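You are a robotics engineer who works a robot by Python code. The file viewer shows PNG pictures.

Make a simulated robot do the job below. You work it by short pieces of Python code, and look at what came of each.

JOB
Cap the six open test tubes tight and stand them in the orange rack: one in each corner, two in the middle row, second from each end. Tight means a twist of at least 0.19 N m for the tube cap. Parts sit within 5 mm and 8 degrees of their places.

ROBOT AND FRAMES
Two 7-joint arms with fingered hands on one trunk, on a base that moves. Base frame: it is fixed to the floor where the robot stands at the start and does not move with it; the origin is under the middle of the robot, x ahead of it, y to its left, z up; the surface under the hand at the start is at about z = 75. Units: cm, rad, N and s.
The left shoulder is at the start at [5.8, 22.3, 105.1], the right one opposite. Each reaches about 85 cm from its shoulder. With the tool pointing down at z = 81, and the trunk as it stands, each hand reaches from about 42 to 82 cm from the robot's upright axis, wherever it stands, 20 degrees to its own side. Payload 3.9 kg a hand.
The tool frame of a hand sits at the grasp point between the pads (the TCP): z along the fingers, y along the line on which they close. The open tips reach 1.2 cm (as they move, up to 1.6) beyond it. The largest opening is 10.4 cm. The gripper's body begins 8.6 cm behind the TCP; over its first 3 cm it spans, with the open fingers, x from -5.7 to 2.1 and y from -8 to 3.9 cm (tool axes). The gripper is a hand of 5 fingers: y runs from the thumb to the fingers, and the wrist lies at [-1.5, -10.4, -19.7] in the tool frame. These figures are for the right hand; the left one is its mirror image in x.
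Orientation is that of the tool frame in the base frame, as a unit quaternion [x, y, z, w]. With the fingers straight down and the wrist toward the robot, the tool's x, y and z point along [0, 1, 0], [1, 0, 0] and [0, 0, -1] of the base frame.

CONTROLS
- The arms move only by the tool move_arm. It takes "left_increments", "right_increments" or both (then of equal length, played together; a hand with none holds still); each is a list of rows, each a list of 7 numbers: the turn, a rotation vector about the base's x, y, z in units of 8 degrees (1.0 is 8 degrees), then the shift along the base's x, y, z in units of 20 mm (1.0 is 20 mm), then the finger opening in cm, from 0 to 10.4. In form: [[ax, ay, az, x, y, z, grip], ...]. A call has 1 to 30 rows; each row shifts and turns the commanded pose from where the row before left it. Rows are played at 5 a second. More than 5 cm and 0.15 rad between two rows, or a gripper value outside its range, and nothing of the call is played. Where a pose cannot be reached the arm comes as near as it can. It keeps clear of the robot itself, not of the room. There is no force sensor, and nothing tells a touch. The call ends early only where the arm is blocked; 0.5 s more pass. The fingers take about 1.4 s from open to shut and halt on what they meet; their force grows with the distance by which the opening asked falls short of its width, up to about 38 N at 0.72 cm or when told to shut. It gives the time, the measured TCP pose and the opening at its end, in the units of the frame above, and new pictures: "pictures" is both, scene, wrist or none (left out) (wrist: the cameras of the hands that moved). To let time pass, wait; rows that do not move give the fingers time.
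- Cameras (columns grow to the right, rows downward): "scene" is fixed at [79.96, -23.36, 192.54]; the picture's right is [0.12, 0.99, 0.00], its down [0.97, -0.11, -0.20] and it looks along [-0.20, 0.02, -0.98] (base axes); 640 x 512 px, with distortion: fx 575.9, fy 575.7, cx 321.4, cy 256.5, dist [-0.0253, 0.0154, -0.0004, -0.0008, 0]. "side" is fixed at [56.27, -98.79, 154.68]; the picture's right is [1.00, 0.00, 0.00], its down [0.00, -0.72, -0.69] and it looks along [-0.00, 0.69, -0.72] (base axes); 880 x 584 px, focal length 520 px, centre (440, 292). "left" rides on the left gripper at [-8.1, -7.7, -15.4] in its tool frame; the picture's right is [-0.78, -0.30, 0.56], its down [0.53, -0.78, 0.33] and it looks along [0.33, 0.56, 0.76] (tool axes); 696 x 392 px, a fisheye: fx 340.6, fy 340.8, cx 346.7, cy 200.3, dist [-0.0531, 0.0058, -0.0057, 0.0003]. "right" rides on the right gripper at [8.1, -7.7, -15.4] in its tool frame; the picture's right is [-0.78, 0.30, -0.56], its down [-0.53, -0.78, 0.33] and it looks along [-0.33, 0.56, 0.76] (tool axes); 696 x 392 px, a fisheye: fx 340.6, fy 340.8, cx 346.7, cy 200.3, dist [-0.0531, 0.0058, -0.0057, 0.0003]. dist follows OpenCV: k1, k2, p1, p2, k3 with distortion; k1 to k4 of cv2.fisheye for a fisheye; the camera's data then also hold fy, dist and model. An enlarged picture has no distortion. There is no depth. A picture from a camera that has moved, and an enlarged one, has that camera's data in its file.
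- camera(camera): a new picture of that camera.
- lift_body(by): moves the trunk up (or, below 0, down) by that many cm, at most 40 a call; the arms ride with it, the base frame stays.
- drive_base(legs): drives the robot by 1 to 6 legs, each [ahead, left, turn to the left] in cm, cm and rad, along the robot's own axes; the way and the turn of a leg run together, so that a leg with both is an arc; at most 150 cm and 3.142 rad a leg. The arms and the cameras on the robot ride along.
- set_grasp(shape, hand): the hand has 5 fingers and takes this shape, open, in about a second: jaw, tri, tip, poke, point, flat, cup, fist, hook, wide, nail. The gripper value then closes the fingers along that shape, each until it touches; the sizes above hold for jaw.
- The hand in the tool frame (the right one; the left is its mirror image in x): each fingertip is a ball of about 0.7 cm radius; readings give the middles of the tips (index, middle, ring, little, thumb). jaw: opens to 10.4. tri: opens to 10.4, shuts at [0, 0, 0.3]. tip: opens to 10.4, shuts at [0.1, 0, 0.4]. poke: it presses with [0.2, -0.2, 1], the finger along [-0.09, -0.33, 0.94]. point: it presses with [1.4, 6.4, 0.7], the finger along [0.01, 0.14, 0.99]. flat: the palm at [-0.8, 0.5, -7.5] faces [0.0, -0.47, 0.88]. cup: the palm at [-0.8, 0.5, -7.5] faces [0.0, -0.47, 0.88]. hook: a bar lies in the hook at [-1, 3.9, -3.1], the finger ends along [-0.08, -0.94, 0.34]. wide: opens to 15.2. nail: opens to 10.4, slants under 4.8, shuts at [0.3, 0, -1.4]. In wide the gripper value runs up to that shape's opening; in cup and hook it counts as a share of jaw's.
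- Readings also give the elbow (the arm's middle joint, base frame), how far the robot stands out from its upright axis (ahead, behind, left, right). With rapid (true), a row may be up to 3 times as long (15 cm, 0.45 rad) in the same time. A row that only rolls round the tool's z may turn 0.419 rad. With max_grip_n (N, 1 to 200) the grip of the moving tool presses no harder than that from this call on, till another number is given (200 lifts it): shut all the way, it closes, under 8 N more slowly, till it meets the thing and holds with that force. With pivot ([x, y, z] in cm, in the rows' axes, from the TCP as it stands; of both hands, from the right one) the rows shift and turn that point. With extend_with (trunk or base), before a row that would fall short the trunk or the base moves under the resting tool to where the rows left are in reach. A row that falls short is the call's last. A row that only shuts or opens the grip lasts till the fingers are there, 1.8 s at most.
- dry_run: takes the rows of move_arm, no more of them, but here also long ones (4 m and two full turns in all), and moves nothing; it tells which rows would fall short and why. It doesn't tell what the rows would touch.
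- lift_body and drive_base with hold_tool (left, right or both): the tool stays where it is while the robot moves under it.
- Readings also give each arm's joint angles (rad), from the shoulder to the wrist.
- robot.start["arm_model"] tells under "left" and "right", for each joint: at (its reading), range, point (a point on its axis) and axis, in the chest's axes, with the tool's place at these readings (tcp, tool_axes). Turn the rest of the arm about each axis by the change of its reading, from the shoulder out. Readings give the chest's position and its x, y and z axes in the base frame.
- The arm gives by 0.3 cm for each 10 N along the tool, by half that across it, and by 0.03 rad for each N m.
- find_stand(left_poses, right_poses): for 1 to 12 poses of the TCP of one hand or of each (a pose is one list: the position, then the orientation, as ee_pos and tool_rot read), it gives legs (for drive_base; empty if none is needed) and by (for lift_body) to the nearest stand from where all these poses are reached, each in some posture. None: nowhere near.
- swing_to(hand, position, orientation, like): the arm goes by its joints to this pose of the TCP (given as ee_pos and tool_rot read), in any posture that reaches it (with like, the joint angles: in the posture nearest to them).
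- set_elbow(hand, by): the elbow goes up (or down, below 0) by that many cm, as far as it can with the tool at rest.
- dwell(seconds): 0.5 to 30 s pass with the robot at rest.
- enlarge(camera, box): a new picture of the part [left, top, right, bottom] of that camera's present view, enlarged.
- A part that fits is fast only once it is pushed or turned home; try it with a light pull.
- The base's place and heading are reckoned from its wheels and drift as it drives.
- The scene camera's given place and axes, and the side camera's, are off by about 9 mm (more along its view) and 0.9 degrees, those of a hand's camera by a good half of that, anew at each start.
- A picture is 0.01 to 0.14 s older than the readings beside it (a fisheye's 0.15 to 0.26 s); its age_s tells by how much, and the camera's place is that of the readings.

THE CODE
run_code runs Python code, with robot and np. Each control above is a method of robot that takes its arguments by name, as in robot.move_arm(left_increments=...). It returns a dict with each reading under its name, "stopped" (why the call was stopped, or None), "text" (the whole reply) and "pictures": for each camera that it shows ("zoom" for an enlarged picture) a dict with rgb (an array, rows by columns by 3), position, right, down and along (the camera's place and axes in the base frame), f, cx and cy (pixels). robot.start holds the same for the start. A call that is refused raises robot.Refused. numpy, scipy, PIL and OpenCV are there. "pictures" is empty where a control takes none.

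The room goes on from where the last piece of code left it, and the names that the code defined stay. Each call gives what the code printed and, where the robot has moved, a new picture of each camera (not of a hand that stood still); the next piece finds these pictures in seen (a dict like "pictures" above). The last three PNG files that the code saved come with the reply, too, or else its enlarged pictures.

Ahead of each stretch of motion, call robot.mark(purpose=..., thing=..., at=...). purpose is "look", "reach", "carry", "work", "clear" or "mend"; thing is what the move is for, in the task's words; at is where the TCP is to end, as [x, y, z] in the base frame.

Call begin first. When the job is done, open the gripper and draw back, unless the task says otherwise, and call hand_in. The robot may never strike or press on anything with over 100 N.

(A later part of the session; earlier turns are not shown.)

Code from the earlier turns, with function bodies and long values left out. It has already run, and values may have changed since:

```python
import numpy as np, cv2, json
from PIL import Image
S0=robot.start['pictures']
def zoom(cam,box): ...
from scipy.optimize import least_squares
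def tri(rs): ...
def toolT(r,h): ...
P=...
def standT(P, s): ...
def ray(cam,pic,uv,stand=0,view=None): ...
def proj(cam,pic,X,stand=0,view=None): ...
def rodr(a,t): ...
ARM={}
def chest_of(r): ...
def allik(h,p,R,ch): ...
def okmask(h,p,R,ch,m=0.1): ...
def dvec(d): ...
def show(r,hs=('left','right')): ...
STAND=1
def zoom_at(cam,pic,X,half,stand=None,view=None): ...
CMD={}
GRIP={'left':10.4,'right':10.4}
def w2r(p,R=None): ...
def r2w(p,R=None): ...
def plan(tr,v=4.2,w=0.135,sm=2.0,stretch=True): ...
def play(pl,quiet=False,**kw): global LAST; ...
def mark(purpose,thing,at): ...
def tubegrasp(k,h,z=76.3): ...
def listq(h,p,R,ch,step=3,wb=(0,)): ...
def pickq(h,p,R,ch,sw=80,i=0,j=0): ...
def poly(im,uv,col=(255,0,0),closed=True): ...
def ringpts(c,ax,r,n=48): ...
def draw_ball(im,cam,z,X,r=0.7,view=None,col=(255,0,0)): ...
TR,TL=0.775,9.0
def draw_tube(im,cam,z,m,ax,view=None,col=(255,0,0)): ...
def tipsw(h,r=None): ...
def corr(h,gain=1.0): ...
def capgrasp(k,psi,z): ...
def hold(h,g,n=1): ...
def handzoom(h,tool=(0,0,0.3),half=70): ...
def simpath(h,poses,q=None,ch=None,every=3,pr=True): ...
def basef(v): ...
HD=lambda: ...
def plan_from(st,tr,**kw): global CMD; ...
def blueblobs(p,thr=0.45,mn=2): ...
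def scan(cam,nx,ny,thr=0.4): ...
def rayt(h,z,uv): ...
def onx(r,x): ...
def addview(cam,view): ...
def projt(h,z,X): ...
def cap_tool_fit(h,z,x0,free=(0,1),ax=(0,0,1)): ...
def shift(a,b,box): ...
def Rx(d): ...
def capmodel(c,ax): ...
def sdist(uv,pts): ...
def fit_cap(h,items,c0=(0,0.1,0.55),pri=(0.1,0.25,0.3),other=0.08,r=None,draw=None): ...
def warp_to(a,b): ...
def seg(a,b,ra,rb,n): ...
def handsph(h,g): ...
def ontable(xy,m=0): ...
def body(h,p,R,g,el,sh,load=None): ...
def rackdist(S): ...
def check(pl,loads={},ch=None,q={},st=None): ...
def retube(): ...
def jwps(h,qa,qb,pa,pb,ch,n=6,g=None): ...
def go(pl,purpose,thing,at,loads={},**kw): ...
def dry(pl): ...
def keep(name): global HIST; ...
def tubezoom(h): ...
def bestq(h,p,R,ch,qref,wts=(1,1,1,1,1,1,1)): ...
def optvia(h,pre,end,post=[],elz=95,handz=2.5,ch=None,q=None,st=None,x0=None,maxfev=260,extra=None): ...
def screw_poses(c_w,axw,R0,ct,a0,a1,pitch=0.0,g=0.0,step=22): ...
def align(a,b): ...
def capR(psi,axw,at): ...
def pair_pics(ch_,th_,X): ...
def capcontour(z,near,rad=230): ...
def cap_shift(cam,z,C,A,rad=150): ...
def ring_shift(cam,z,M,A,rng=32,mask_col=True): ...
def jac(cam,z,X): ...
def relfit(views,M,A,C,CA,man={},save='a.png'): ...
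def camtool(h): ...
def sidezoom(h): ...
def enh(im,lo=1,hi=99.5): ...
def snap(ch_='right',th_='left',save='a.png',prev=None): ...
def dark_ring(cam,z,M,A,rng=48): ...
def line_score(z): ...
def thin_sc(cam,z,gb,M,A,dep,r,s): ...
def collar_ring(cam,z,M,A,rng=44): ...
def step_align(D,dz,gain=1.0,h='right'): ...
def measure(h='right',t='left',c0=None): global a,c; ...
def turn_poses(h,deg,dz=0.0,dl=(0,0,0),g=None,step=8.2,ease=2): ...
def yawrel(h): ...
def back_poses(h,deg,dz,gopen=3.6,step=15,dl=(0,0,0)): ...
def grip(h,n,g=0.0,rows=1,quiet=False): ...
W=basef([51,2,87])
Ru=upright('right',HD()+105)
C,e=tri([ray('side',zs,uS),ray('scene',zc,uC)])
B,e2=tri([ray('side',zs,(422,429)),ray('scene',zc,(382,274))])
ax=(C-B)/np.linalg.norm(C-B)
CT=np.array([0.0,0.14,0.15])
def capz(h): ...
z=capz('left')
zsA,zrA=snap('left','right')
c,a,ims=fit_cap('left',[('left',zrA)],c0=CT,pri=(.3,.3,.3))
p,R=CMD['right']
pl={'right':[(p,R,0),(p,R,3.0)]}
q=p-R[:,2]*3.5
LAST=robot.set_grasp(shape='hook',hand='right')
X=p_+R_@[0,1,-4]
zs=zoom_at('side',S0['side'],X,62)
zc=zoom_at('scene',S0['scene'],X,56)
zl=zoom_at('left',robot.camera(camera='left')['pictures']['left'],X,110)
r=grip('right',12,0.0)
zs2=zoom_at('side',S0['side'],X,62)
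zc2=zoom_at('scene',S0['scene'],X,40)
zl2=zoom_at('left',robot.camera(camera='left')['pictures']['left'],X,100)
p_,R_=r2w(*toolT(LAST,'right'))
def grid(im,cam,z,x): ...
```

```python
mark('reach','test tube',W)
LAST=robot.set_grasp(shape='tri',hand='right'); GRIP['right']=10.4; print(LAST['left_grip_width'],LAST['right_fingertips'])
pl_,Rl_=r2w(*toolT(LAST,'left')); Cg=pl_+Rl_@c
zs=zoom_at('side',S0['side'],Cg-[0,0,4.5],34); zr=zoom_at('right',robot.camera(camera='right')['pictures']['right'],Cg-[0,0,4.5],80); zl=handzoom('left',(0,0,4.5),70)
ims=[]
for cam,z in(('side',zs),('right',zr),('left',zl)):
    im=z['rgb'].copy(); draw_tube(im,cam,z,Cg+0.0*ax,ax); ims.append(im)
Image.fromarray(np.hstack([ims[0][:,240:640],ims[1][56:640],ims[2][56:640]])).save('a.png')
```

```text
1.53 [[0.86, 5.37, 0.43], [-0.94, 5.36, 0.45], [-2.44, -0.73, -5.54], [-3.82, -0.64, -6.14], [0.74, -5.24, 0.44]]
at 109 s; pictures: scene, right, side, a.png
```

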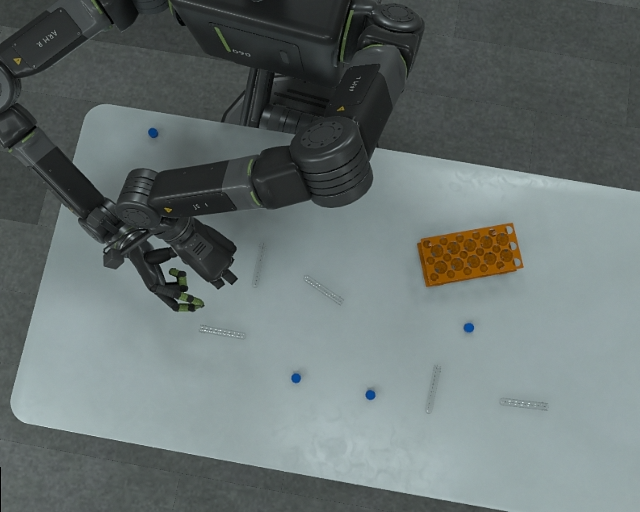

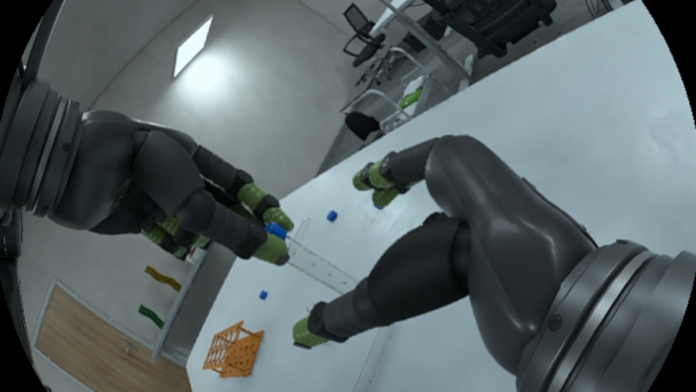

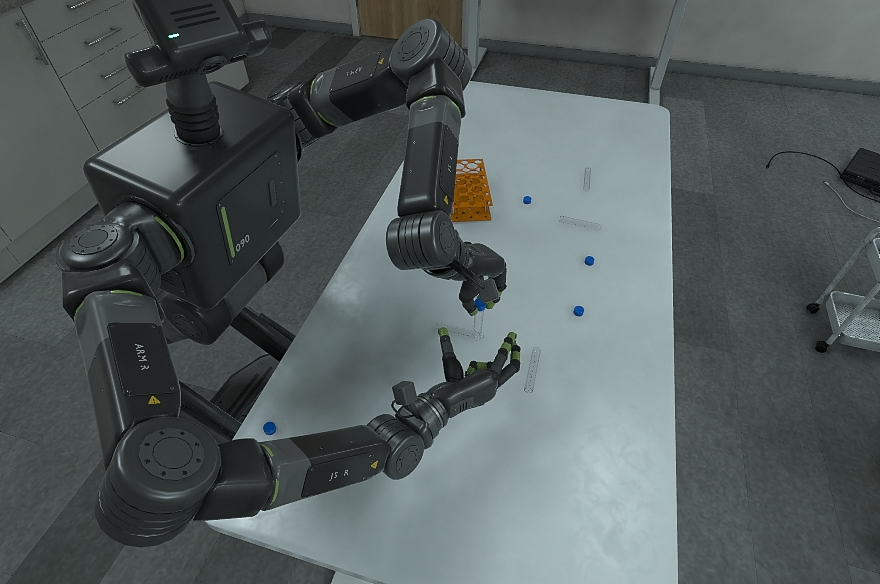

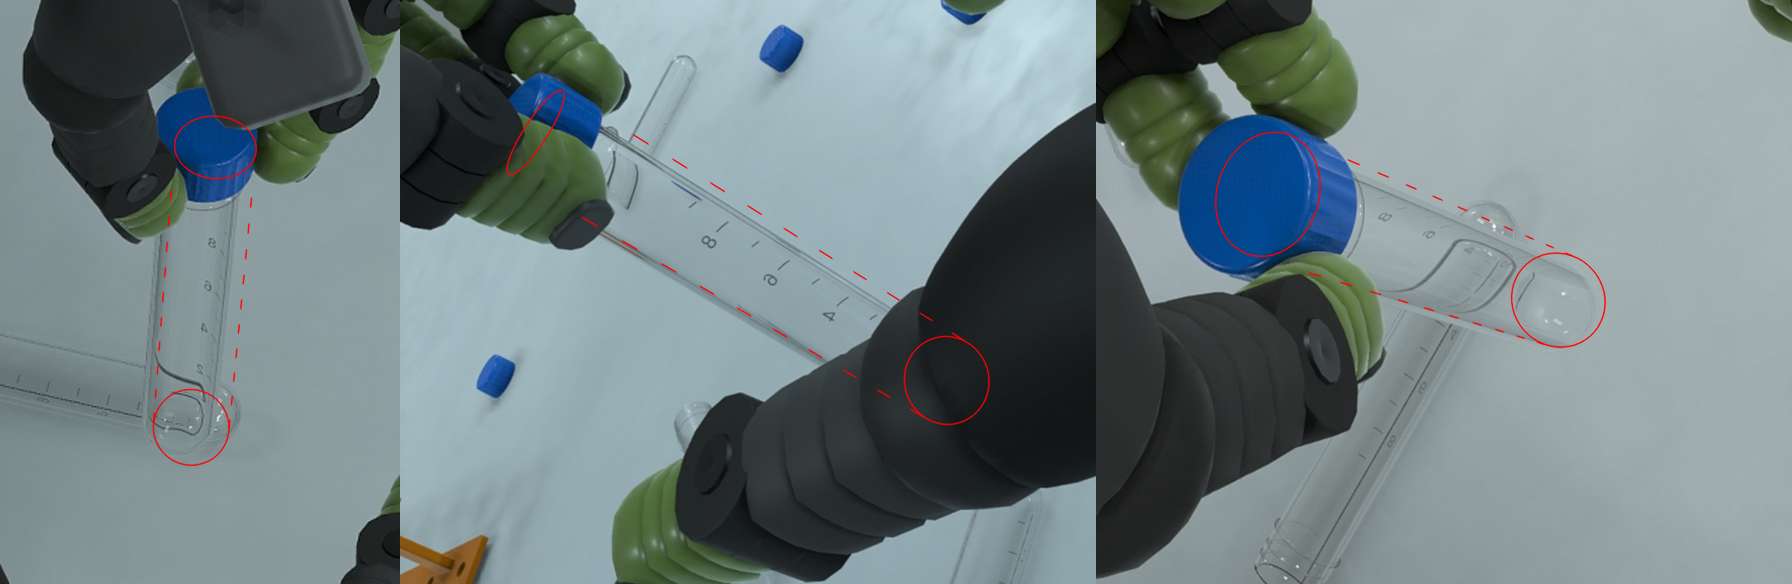

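```python
dC=tri([ray('side',zs,(447,146)),ray('left',zl,projt('left',zl,c[None])[0],STAND)]); dB=tri([ray('side',zs,(421,421)),ray('left',zl,(462,356),STAND)])
print(dC,dB,'before',C,B); C2,B2=dC[0],dB[0]; ax2=(C2-B2)/np.linalg.norm(C2-B2); print(np.degrees(ax2[:2]))
G=w2r(C2-4.2*ax2); Rg=align(Ru[:,0],standT(P,STAND)[0].T@ax2)@Ru; tg=G-Rg@[0,-0.25,0.0]; print(tg,W)
pl=plan({'right':[(tg-Rg[:,2]*1.2,Rg,3.6),(tg,Rg,3.0,1.5)]},v=2.5); r=play(pl); print(r['right_fingertips'],r['left_grip_width'])
def pinchview(th_,ch_,save='a.png',extra=None):
    p_,R_=r2w(*toolT(LAST,th_)); zt=zoom(th_,[270,185,400,315] if th_=='right' else [296,185,426,315])
    zs=zoom_at('side',S0['side'],p_,24); zc=zoom_at(ch_,robot.camera(camera=ch_)['pictures'][ch_],p_,55)
    Image.fromarray(np.hstack([zt['rgb'][56:640,50:650],zs['rgb'][:,170:710],zc['rgb'][56:640,50:650]])).save(save); return zt,zs,zc
v0=pinchview('right','left')
```

```text
(array([ 61.952, -41.34 ,  90.664]), [0.03589895215480367, 0.03589895215478304]) (array([ 61.945, -41.383,  82.258]), [0.10549774452082125, 0.10549774452082226]) before [ 61.839 -41.495  90.912] [ 61.852 -41.188  82.076]
[0.05  0.291]
[ 61.978 -41.436  86.464] [ 61.958 -41.632  87.   ]
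right t=111.6 pos [ 61.81 -41.72  86.3 ] err [-0.168 -0.284 -0.164] rot err [ 0.003  0.003 -0.003] grip 2.81
[[0.84, 2.19, 0.37], [-0.87, 2.18, 0.39], [-2.49, -0.67, -5.6], [-3.57, -0.74, -6.16], [-0.06, -2.32, 0.32]] 1.53
at 112 s; pictures: scene, right, side, a.png
```

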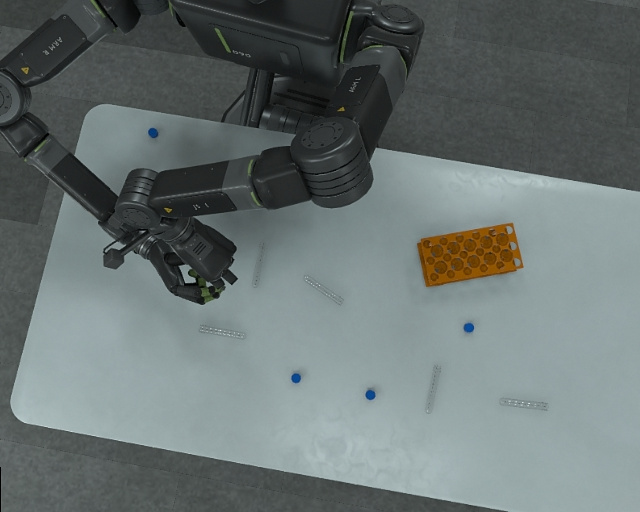

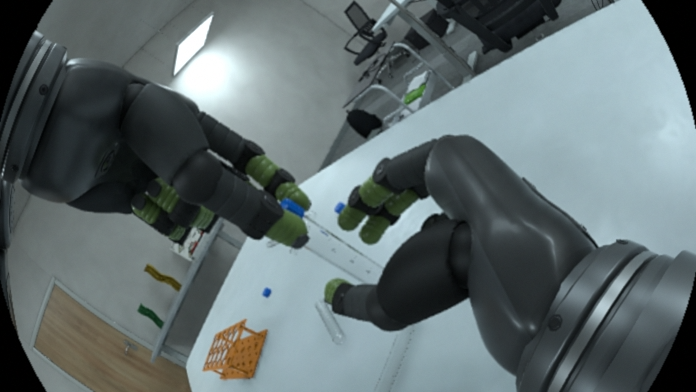

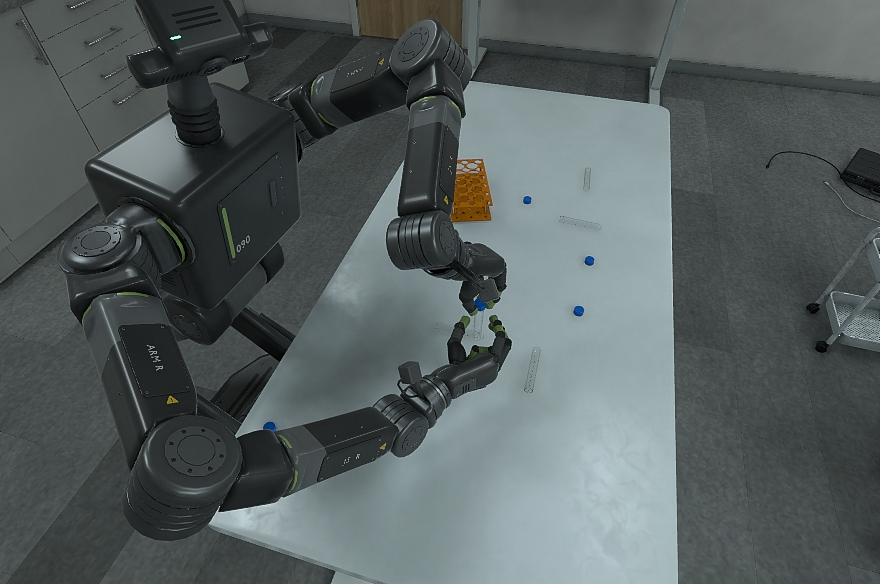

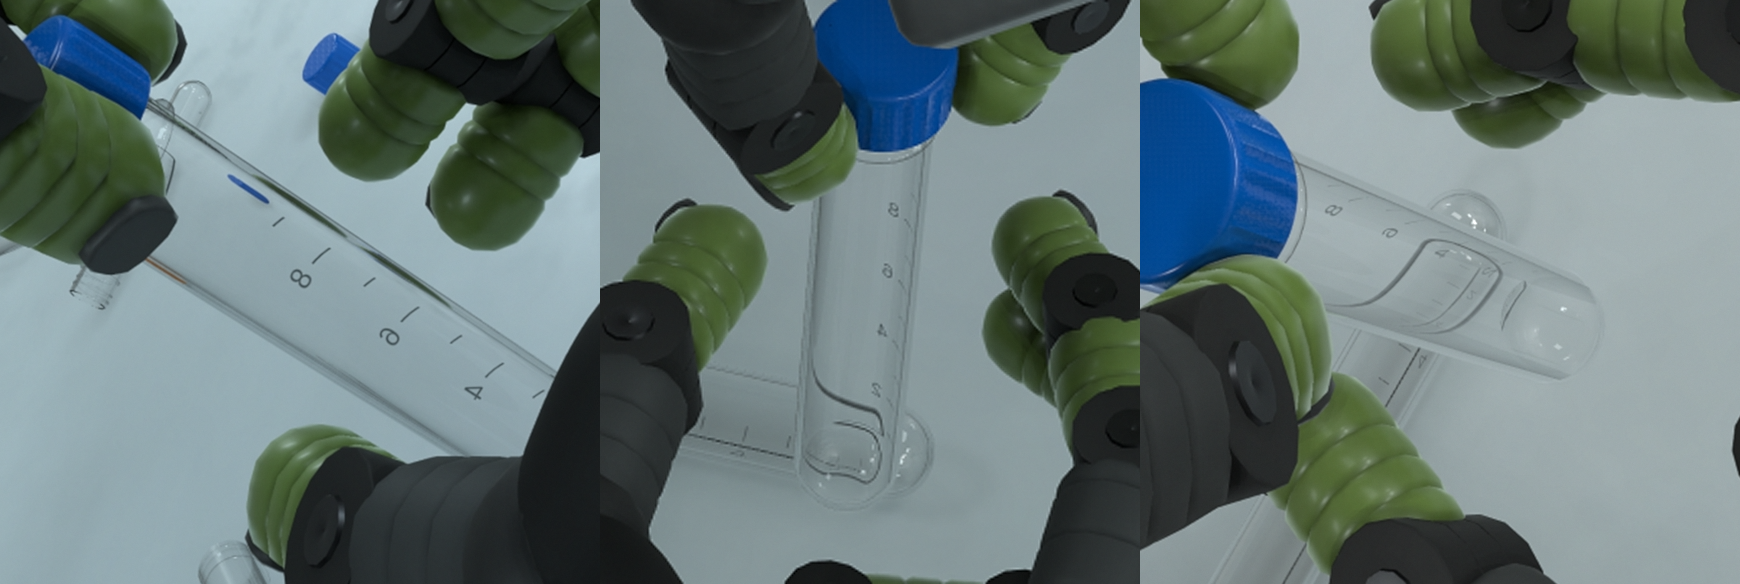

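```python
def tube_in_hand(h,edges,tips,y0=-0.2,z0=0.2,r=None):
    """edges: [(cam,pic,[(u,v)...])]; tips: [(cam,pic,{i:(u,v)})]; axis ~ tool x. returns y,z at x=0 and slopes"""
    rd=LAST if r is None else r; p,R=r2w(*toolT(rd,h)); T=np.array(rd[h+'_fingertips']); cams=[e[0] for e in edges if e[0]!=h]
    def rt(cam,z,uv):
        if cam==h: return rayt(h,z,uv)
        o,d=ray(cam,z,uv,STAND); return R.T@(o-p),R.T@d
    E=[(cam,rt(cam,z,uv)) for cam,z,pts in edges for uv in pts]; F=[(cam,i,rt(cam,z,uv)) for cam,z,dd in tips for i,uv in dd.items()]
    def f(x):
        A=np.array([0,x[0],x[1]]); u=np.array([1,x[2],x[3]]); u/=np.linalg.norm(u); sh={c_:x[4+3*i:7+3*i] for i,c_ in enumerate(cams)}; sh[h]=np.zeros(3); o=[]
        for cam,(a,d) in E: n=np.cross(u,d); o.append((abs((a+sh[cam]-A)@n)/np.linalg.norm(n)-TR)/0.03)
        for cam,i,(a,d) in F: o+=list(np.cross(T[i]-a-sh[cam],d)/0.07)
        return np.r_[o,x[4:]/0.13,x[2:4]/0.1]
    s=least_squares(f,np.r_[y0,z0,0,0,np.zeros(3*len(cams))]); sd=np.sqrt(np.diag(np.linalg.inv(s.jac.T@s.jac)))
    print('tube y,z',s.x[:2],'+-',sd[:2],'slopes deg',np.degrees(s.x[2:4]).round(1),'shifts',s.x[4:],'cost %.1f'%s.cost); return s.x[:4]
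o1=lambda u,v:(u+50,v+56); o2=lambda u,v:(u-600+170,v); o3=lambda u,v:(u-1140+50,v+56)
zt,zs,zc=v0
t=tube_in_hand('right',[('right',zt,[o1(160,107),o1(555,371),o1(150,263),o1(465,456)]),('side',zs,[o2(811,220),o2(797,455),o2(930,150),o2(894,470)]),('left',zc,[o3(1300,152),o3(1570,272),o3(1330,309),o3(1540,380)])],
  [('side',zs,{4:o2(712,258),0:o2(1041,245),1:o2(1030,337)}),('left',zc,{0:o3(1425,58),1:o3(1508,96),4:o3(1345,432)})])
```

```text
tube y,z [-0.173  0.421] +- [0.027 0.059] slopes deg [ 0.4 -1.9] shifts [-0.051  0.076 -0.082  0.143 -0.089 -0.079] cost 27.3
at 112 s; pictures: none, as the robot has not moved
```

```python
p,R=CMD['right']; q=p+R@[0,0.05,0.42]
r=play({'right':[(p,R,GRIP['right']),(q,R,2.2),(q,R,0)]},max_grip_n=8); print(r['right_fingertips'],r['left_grip_width'],r['left_fingertips'])
v1=pinchview('right','left')
```

```text
right t=113.7 pos [ 61.87 -41.2   86.31] err [-0.211 -0.174 -0.151] rot err [ 0.     0.004 -0.004] grip 0.51
[[0.72, 0.67, 0.25], [-0.9, 0.62, 0.18], [-2.46, -0.7, -6.09], [-3.58, -0.77, -6.7], [-0.04, -0.51, 0.09]] 1.53 [[-0.87, 1.23, 0.46], [0.87, 1.17, 0.43], [2.55, -0.4, -6.64], [3.76, -0.6, -7.12], [0.01, -1.59, 0.19]]
at 114 s; pictures: scene, right, side, a.png
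```

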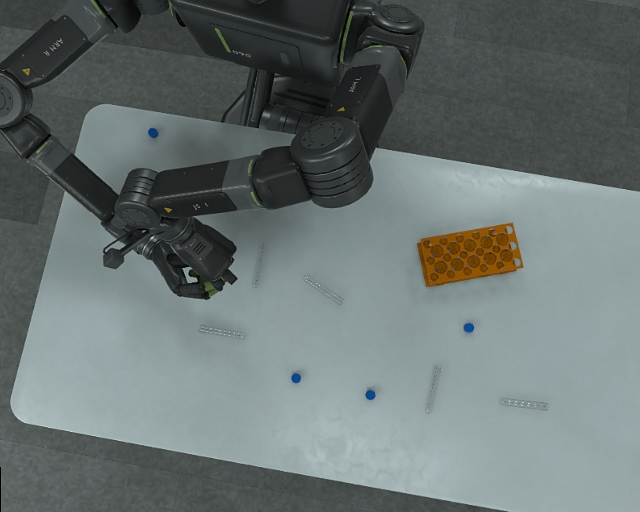

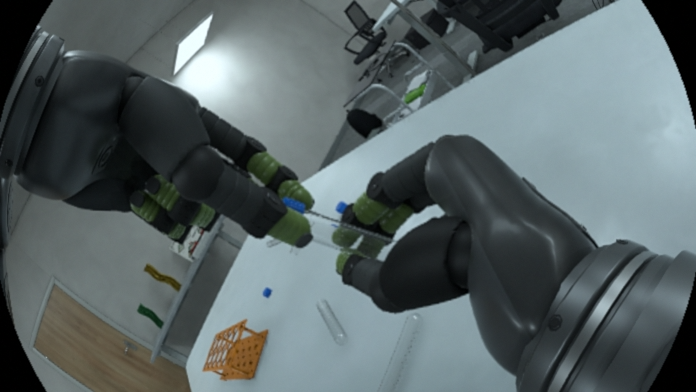

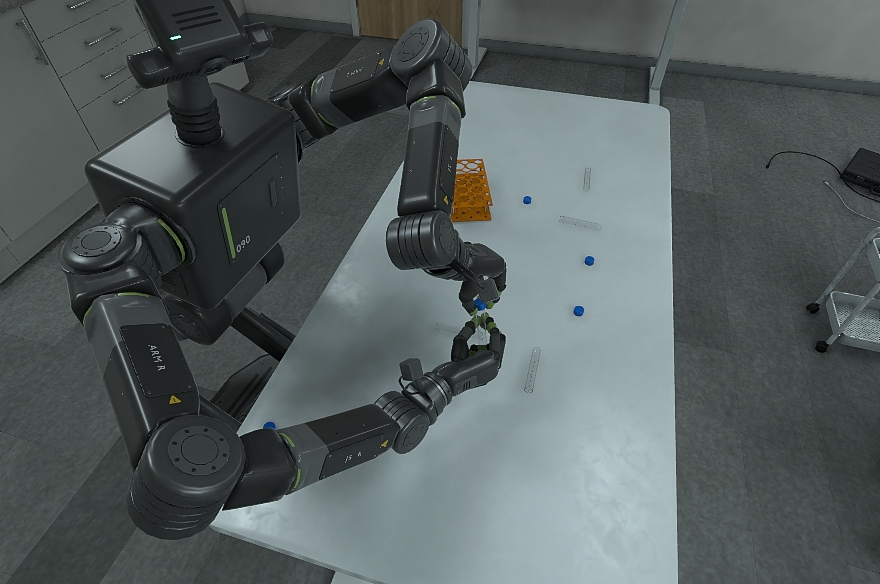

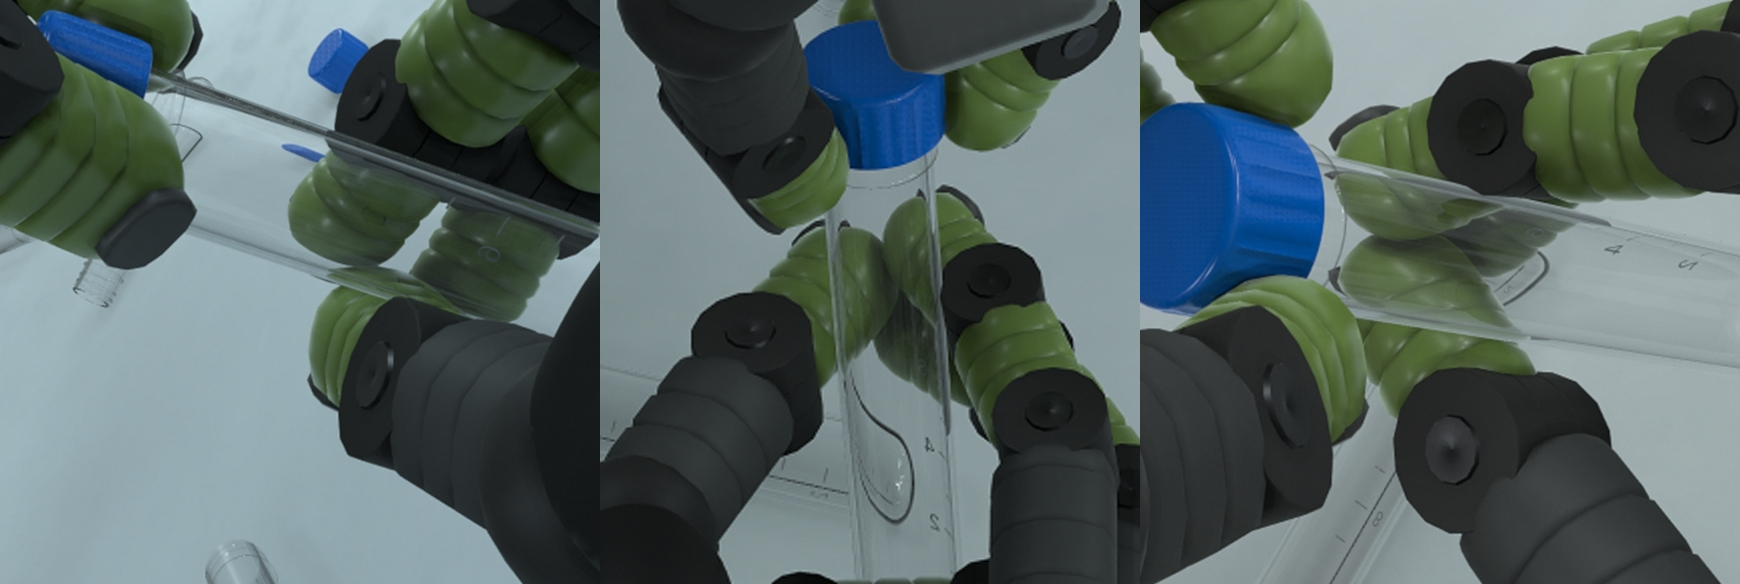

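```python
def Rzt(d): return rodr(np.array([0,0,1.]),np.radians(d))
def facing(h,u,phi):
    """tool z along +u (right) or -u (left); phi=0: wrist toward the robot"""
    z=u/np.linalg.norm(u)*(1 if h=='right' else -1); f=dvec(HD()); y=f-(f@z)*z; y/=np.linalg.norm(y)
    return np.c_[np.cross(y,z),y,z]@Rzt(phi)
ch=chest_of(LAST)
def rollmap(h,p,u,ch):
    out=[]
    for j in(0,1):
        t=''
        for phi in range(-90,211,15):
            r=okmask(h,p,facing(h,u,phi*(1 if h=='right' else -1)),ch); n=0 if r is None else (r[0][0,j]&(r[3][:,2]>86)).sum()
            t+=('|' if phi%90==0 else '')+('.' if n==0 else str(min(9,(n+2)//3)))
        out.append(t)
    return out
u=dvec(HD()+90)
for x in(38,45,52):
    for z in(88,96,104): print(x,z,rollmap('right',basef([x,-3.5,z]),u,ch))
for x,z in((45,96),(52,90)):
  for phi in(-30,0,30,60,90,120,150):
    Q,mar,el=allik('right',basef([x,-3.5,z]),facing('right',u,phi),ch); print(x,z,phi,[(sw,Q[0,1,sw//5,4:].round(1).tolist(),int(el[sw//5,2])) for sw in(60,90,115)])
```

```text
38 88 ['|344444|33..44|554321|.11', '|444444|43..44|555555|555']
38 96 ['|34444.|.....5|543211|221', '|44444.|.....5|666666|655']
38 104 ['|4444..|....67|432223|32.', '|5444..|....67|778877|766']
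45 88 ['|444444|444455|554421|.21', '|444444|433455|566666|666']
45 96 ['|444444|444555|654311|221', '|544444|344556|667777|766']
45 104 ['|445445|455667|743123|531', '|555554|445677|877888|887']
52 88 ['|454444|445555|555541|122', '|554444|445556|667777|766']
52 96 ['|445445|555556|666421|233', '|555555|555567|788877|788']
52 104 ['|454555|556777|664212|434', '|665555|556788|887777|889']
45 96 -30 [(60, [0.2, 0.1, 1.9], 84), (90, [1.4, 0.5, 0.8], 96), (115, [1.6, 0.9, 0.8], 106)]
45 96 0 [(60, [-2.4, 0.3, -1.3], 85), (90, [2.4, 0.3, 0.4], 98), (115, [2.1, 0.6, 1.0], 109)]
45 96 30 [(60, [-2.1, 0.7, -1.0], 88), (90, [-2.4, 0.3, -0.4], 102), (115, [2.6, 0.3, 1.1], 113)]
45 96 60 [(60, [-1.7, 1.0, -0.8], 91), (90, [-1.5, 0.5, -0.8], 104), (115, [-0.9, 0.2, -1.2], 116)]
45 96 90 [(60, [-1.3, 1.2, -0.5], 93), (90, [-1.0, 0.8, -0.8], 105), (115, [-0.4, 0.6, -1.2], 116)]
45 96 120 [(60, [-1.0, 1.4, -0.3], 93), (90, [-0.6, 1.1, -0.6], 105), (115, [-0.2, 1.0, -1.0], 115)]
45 96 150 [(60, [-0.7, 1.5, -0.1], 93), (90, [-0.3, 1.3, -0.4], 103), (115, [0.0, 1.3, -0.7], 112)]
52 90 -30 [(60, [0.1, 0.4, 1.9], 83), (90, [1.1, 0.6, 1.2], 93), (115, [1.5, 0.9, 1.0], 101)]
52 90 0 [(60, [-1.7, 0.2, -2.1], 84), (90, [1.7, 0.3, 1.1], 95), (115, [1.8, 0.6, 1.2], 105)]
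52 90 30 [(60, [-1.9, 0.6, -1.3], 86), (90, [-2.2, 0.2, -0.8], 98), (115, [2.0, 0.2, 1.6], 109)]
52 90 60 [(60, [-1.6, 0.9, -1.0], 89), (90, [-1.3, 0.5, -1.1], 101), (115, [-0.4, 0.2, -1.8], 111)]
52 90 90 [(60, [-1.3, 1.2, -0.8], 91), (90, [-0.9, 0.9, -1.0], 102), (115, [-0.3, 0.7, -1.4], 111)]
52 90 120 [(60, [-1.1, 1.5, -0.6], 92), (90, [-0.6, 1.2, -0.8], 102), (115, [-0.2, 1.1, -1.1], 110)]
52 90 150 [(60, [-0.8, 1.7, -0.3], 92), (90, [-0.4, 1.5, -0.5], 100), (115, [-0.0, 1.5, -0.8], 107)]
at 114 s; pictures: none, as the robot has not moved
```

```python
import time, inspect
CAPS_LEFT=[1,4,5,6]
from PIL import Image
pl_=robot.camera(camera='left')['pictures']['left']; pr_=robot.camera(camera='right')['pictures']['right']
ps_=robot.camera(camera='side')['pictures']['side']; pc_=robot.camera(camera='scene')['pictures']['scene']
Image.fromarray(np.vstack([pl_['rgb'],pr_['rgb']])).resize((1044,1176)).save('a.png')
Image.fromarray(ps_['rgb']).save('b.png'); Image.fromarray(pc_['rgb']).save('c.png')
```

```text
at 114 s; pictures: a.png, b.png, c.png
```

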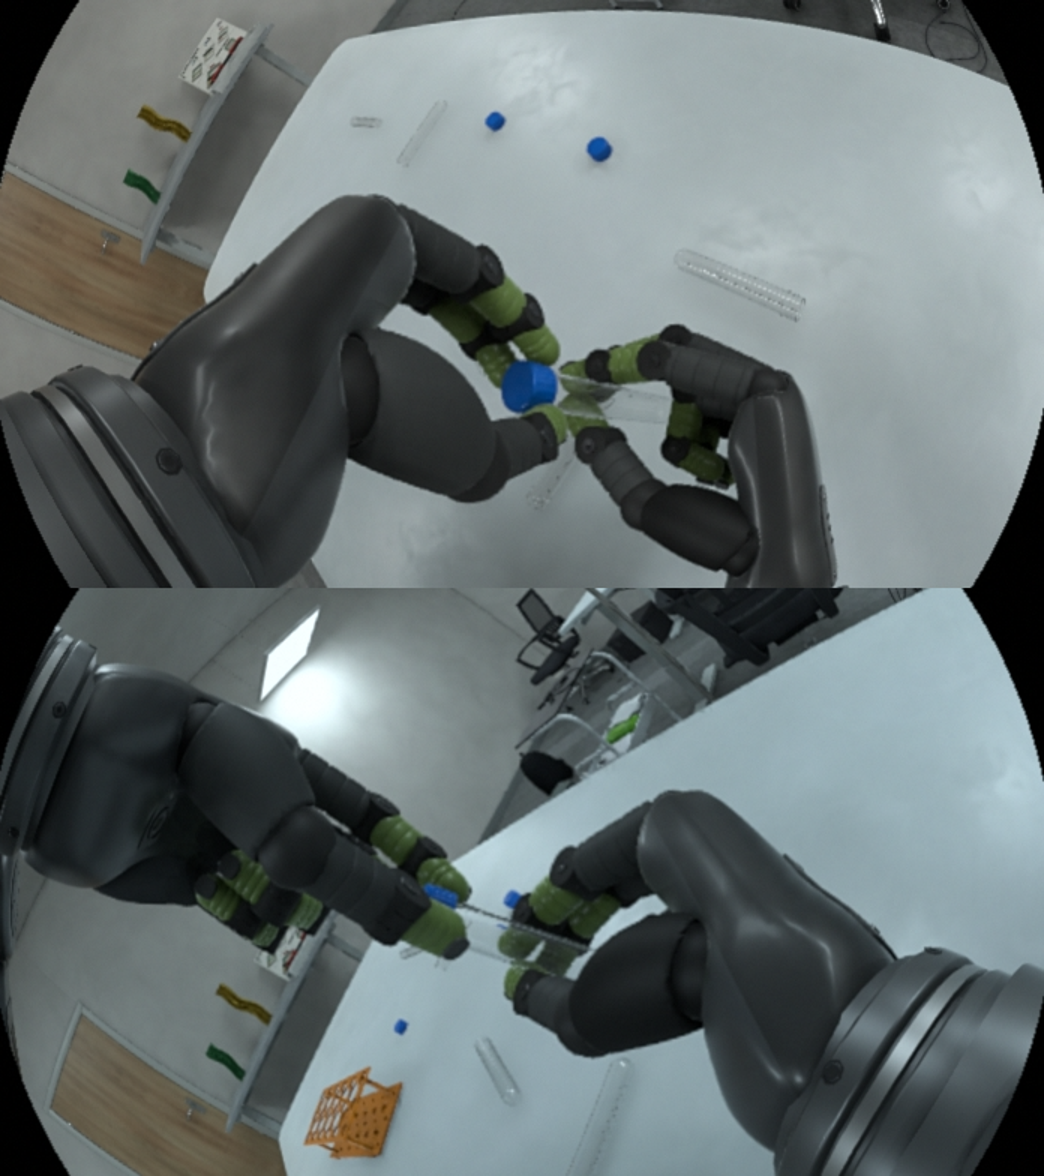

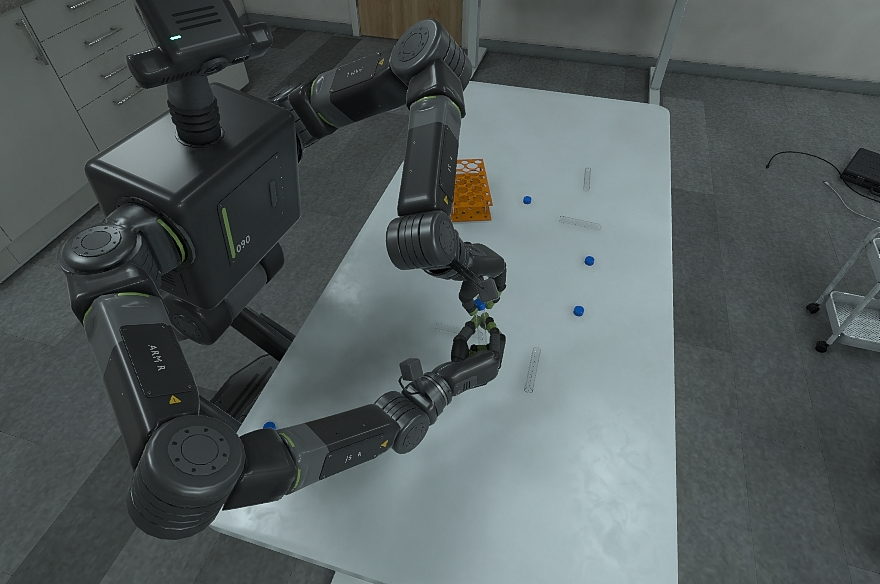

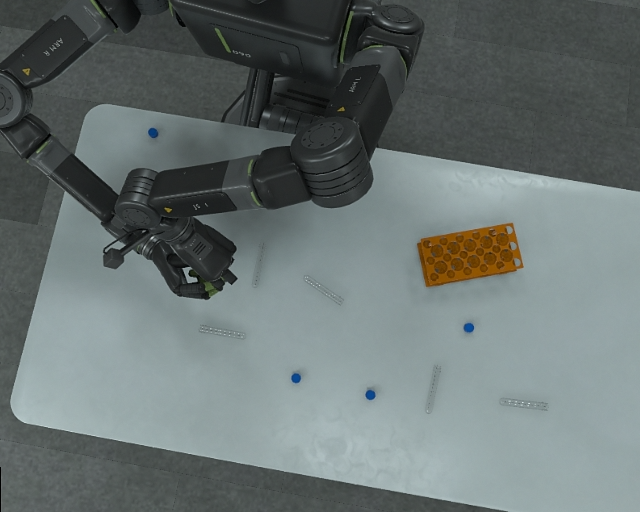

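```python
zl=zoom('left',[290,180,450,340]); zr=zoom('right',[255,160,415,320])
p_,R_=r2w(*toolT(LAST,'left')); zs=zoom_at('side',S0['side'],p_-[0,0,3],30)
Image.fromarray(np.hstack([zl['rgb'],zr['rgb']])).save('a.png'); Image.fromarray(zs['rgb']).save('b.png')
print(zl['rgb'].shape,zs['rgb'].shape)
```

```text
(696, 696, 3) (584, 880, 3)
at 114 s; pictures: a.png, b.png
```

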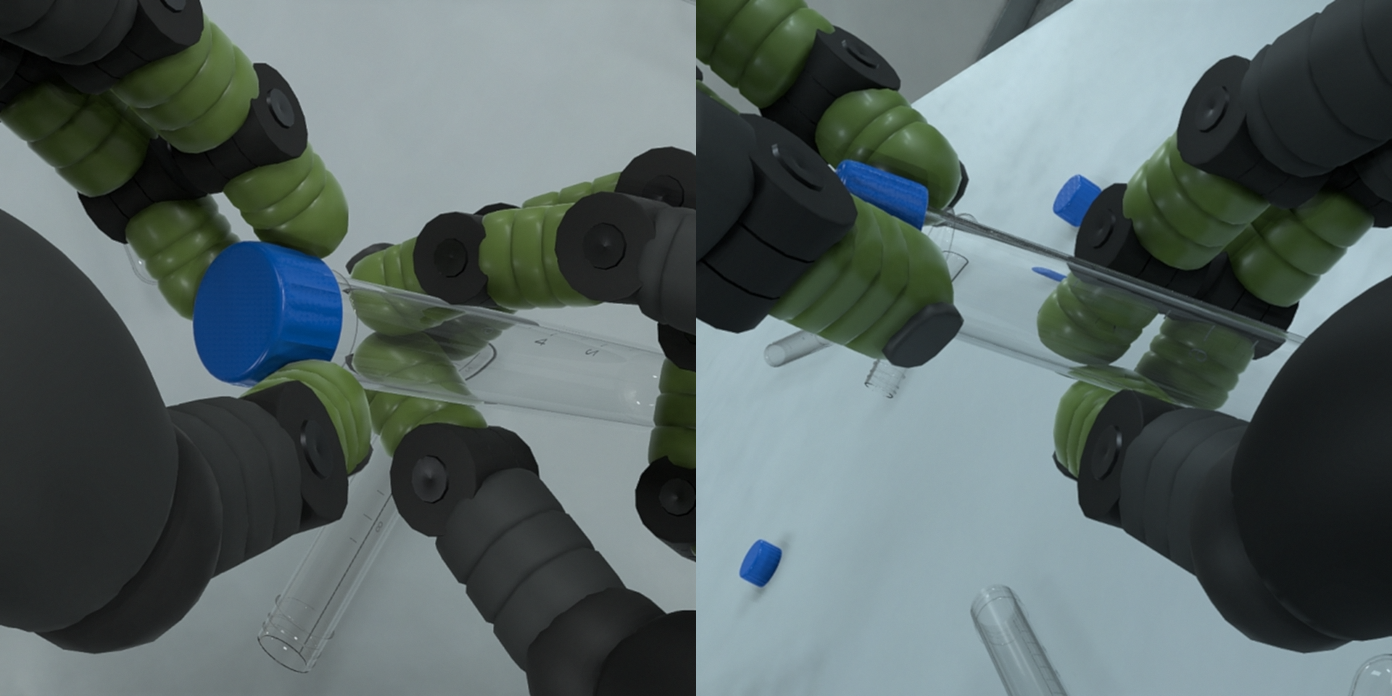

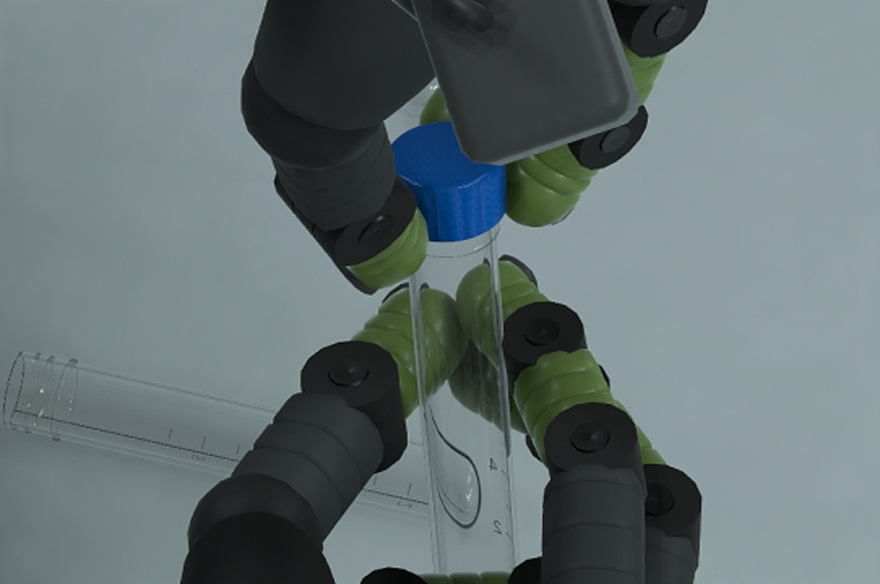

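```python
np.set_printoptions(precision=2,suppress=True,linewidth=170)
U=dvec(HD()+90)
def rollsim(h,p,phis,U,pre=None,q=None,st=None,every=2):
    st=st or CMD[h]
    wp=(pre or [])+[(p,facing(h,U,ph),3.0) for ph in phis]
    ps=plan_from({h:st},{h:wp})[h]; L=simpath(h,ps,q,pr=False)
    for n,((p_,R_,g),l) in enumerate(zip(ps,L)):
        if n%every==0 or n==len(ps)-1:
            F=facing(h,U,0); M=F.T@R_; print(h,n,'phi %.0f'%np.degrees(np.arctan2(M[1,0],M[0,0])),'zz %.2f'%M[2,2],l[0].round(2),'el',l[1].round(0),'wr',l[4].round(0),'err %.3f dq %.2f'%l[2:4])
    return L
print(ARM['right']['lo'],ARM['right']['hi'])
pr0=basef([51,-9,91]); pl0=basef([51,4,91])
L=rollsim('right',pr0,[20,90,150,200,150,90,20,-40],U,pre=[(CMD['right'][0]-CMD['right'][1][:,2]*6,None,3.6)],every=3)
L=rollsim('left',pl0,[-70,-120,-190,-120,-60,0,40],U,every=3)
```

```text
[-1.15 -0.4  -2.57  0.03 -2.86 -2.01 -3.  ] [2.97 2.57 2.57 2.51 2.86 2.01 3.  ]
right 0 phi -0 zz 0.97 [ 1.65  0.64 -2.11  1.69  1.27  0.57  1.68] el [ 29. -75. 102.] wr [ 49. -59.  85.] err 0.000 dq 0.01
right 3 phi 0 zz 0.97 [ 1.72  0.7  -2.2   1.66  1.15  0.66  1.84] el [ 27. -76. 103.] wr [ 49. -64.  85.] err 0.000 dq 0.07
right 6 phi 15 zz 1.00 [ 1.85  0.95 -2.2   1.92  1.36  0.38  1.85] el [ 20. -79. 106.] wr [ 43. -66.  91.] err 0.000 dq 0.14
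right 9 phi 36 zz 1.00 [ 2.16  0.94 -2.44  2.01  1.27  0.22  2.39] el [ 19. -78. 112.] wr [ 42. -67.  96.] err 0.000 dq 0.33
right 12 phi 59 zz 1.00 [ 2.2   0.88 -2.44  2.08  1.44  0.06  2.59] el [ 20. -78. 113.] wr [ 42. -64.  97.] err 0.150 dq 0.12
right 15 phi 82 zz 1.00 [ 2.2   0.88 -2.44  2.13  1.55  0.02  2.59] el [ 20. -78. 113.] wr [ 40. -62.  97.] err 0.395 dq 0.02
right 18 phi 104 zz 1.00 [ 2.2   0.88 -2.44  2.19  1.55  0.02  2.59] el [ 20. -78. 113.] wr [ 39. -61.  97.] err 0.757 dq 0.02
right 21 phi 127 zz 1.00 [ 2.2   0.88 -2.44  2.24  1.55  0.02  2.59] el [ 20. -78. 113.] wr [ 38. -60.  97.] err 1.136 dq 0.02
right 24 phi 150 zz 1.00 [ 2.2   0.88 -2.44  2.29  1.55  0.02  2.59] el [ 20. -78. 113.] wr [ 37. -59.  97.] err 1.518 dq 0.02
right 27 phi 173 zz 1.00 [ 2.2   0.88 -2.44  2.35  1.55  0.02  2.59] el [ 20. -78. 113.] wr [ 36. -58.  97.] err 1.901 dq 0.02
right 30 phi -165 zz 1.00 [ 2.2   0.88 -2.44  2.41  1.55  0.02  2.59] el [ 20. -78. 113.] wr [ 35. -56.  98.] err 2.270 dq 0.02
right 33 phi -179 zz 1.00 [ 2.2   0.88 -2.44  2.37  1.55  0.02  2.59] el [ 20. -78. 113.] wr [ 36. -57.  97.] err 2.039 dq 0.02
right 36 phi 158 zz 1.00 [ 2.2   0.88 -2.44  2.31  1.55  0.02  2.59] el [ 20. -78. 113.] wr [ 37. -58.  97.] err 1.656 dq 0.02
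right 39 phi 136 zz 1.00 [ 2.2   0.88 -2.44  2.26  1.55  0.02  2.59] el [ 20. -78. 113.] wr [ 38. -59.  97.] err 1.273 dq 0.02
right 42 phi 113 zz 1.00 [ 2.2   0.88 -2.44  2.2   1.55  0.02  2.59] el [ 20. -78. 113.] wr [ 39. -61.  97.] err 0.893 dq 0.02
right 45 phi 90 zz 1.00 [ 2.2   0.88 -2.44  2.15  1.55  0.02  2.59] el [ 20. -78. 113.] wr [ 40. -62.  97.] err 0.522 dq 0.02
right 48 phi 67 zz 1.00 [ 2.2   0.88 -2.44  2.1   1.55  0.02  2.59] el [ 20. -78. 113.] wr [ 41. -63.  97.] err 0.211 dq 0.02
right 51 phi 44 zz 1.00 [ 2.19  0.92 -2.44  2.03  1.2   0.15  2.59] el [ 19. -78. 113.] wr [ 42. -66.  97.] err 0.043 dq 0.13
right 54 phi 21 zz 1.00 [ 1.65  1.09 -1.85  2.01  1.29  0.09  1.95] el [ 15. -80. 103.] wr [ 41. -66.  93.] err 0.000 dq 0.27
right 57 phi -2 zz 1.00 [ 1.36  1.08 -1.63  1.96  1.25  0.31  1.54] el [ 15. -79.  98.] wr [ 41. -66.  89.] err 0.000 dq 0.10
right 60 phi -24 zz 1.00 [ 1.27  1.01 -1.62  1.83  1.06  0.61  1.36] el [ 16. -79.  96.] wr [ 42. -67.  85.] err 0.000 dq 0.10
right 63 phi -40 zz 1.00 [ 1.24  0.95 -1.6   1.72  0.93  0.81  1.25] el [ 18. -78.  95.] wr [ 44. -67.  83.] err 0.000 dq 0.03
left 0 phi -92 zz -0.03 [ 2.25 -0.02 -2.04  1.48  1.75 -1.73  2.44] el [ 54. -20. 120.] wr [ 53. -48. 111.] err 0.000 dq 0.01
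left 3 phi -85 zz 0.24 [ 2.24  0.18 -1.97  1.62  1.75 -1.56  2.49] el [ 56. -14. 120.] wr [ 56. -43. 112.] err 0.000 dq 0.10
left 6 phi -77 zz 0.60 [ 2.17  0.46 -1.89  1.77  1.73 -1.29  2.5 ] el [ 59.  -5. 117.] wr [ 59. -35. 112.] err 0.000 dq 0.09
left 9 phi -72 zz 0.86 [ 2.03  0.72 -1.81  1.87  1.75 -0.99  2.42] el [ 59.   3. 112.] wr [ 63. -27. 109.] err 0.000 dq 0.10
left 12 phi -70 zz 0.99 [ 1.79  0.9  -1.71  1.9   1.92 -0.68  2.18] el [ 58.   8. 106.] wr [ 65. -21. 103.] err 0.000 dq 0.11
left 15 phi -85 zz 1.00 [ 1.69  0.89 -1.63  1.79  2.22 -0.79  2.11] el [ 58.   8. 104.] wr [ 68. -21. 101.] err 0.000 dq 0.09
left 18 phi -108 zz 1.00 [ 1.7   0.8  -1.62  1.6   2.45 -1.06  2.24] el [ 59.   5. 104.] wr [ 72. -22. 101.] err 0.000 dq 0.09
left 21 phi -131 zz 1.00 [ 1.68  0.7  -1.64  1.4   2.66 -1.3   2.4 ] el [ 60.   2. 103.] wr [ 75. -24. 100.] err 0.000 dq 0.08
left 24 phi -154 zz 1.00 [ 1.59  0.61 -1.58  1.21  2.8  -1.53  2.64] el [ 60.  -1. 101.] wr [ 78. -25.  97.] err 0.000 dq 0.11
left 27 phi -176 zz 1.00 [ 1.42  0.49 -1.37  0.97  2.81 -1.75  2.88] el [60. -4. 96.] wr [ 81. -26.  92.] err 0.094 dq 0.13
left 30 phi 179 zz 1.00 [ 1.39  0.44 -1.35  0.87  2.81 -1.83  2.88] el [59. -6. 95.] wr [ 81. -26.  90.] err 0.147 dq 0.18
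left 33 phi -158 zz 1.00 [ 1.48  0.59 -1.38  1.18  2.69 -1.6   2.78] el [60. -1. 98.] wr [ 79. -25.  96.] err 0.000 dq 0.08
left 36 phi -135 zz 1.00 [ 1.5   0.68 -1.35  1.36  2.5  -1.42  2.57] el [59.  1. 99.] wr [ 76. -24.  99.] err 0.000 dq 0.07
left 39 phi -112 zz 1.00 [ 1.5   0.77 -1.33  1.56  2.3  -1.21  2.39] el [ 59.   4. 100.] wr [ 73. -23. 101.] err 0.000 dq 0.07
left 42 phi -90 zz 1.00 [ 1.47  0.86 -1.32  1.75  2.08 -0.97  2.24] el [58.  7. 99.] wr [ 69. -21. 101.] err 0.000 dq 0.08
left 45 phi -67 zz 1.00 [ 1.42  0.94 -1.33  1.91  1.82 -0.71  2.12] el [56.  9. 99.] wr [ 65. -20. 100.] err 0.000 dq 0.09
left 48 phi -44 zz 1.00 [ 1.35  0.99 -1.36  2.01  1.48 -0.42  2.06] el [55. 11. 98.] wr [ 62. -18.  97.] err 0.000 dq 0.13
left 51 phi -21 zz 1.00 [ 1.16  0.99 -1.26  2.04  0.97 -0.2   2.12] el [54. 12. 95.] wr [ 61. -18.  93.] err 0.000 dq 0.18
left 54 phi 2 zz 1.00 [ 0.88  0.92 -1.03  1.98  0.62 -0.    1.98] el [51. 11. 90.] wr [ 61. -18.  89.] err 0.000 dq 0.09
left 57 phi 24 zz 1.00 [ 0.76  0.82 -0.94  1.85  0.42  0.28  1.76] el [50. 10. 86.] wr [ 62. -18.  85.] err 0.000 dq 0.10
left 60 phi 40 zz 1.00 [ 0.74  0.76 -0.91  1.74  0.31  0.5   1.63] el [50.  8. 85.] wr [ 64. -19.  83.] err 0.000 dq 0.03
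at 114 s; pictures: none, as the robot has not moved
```

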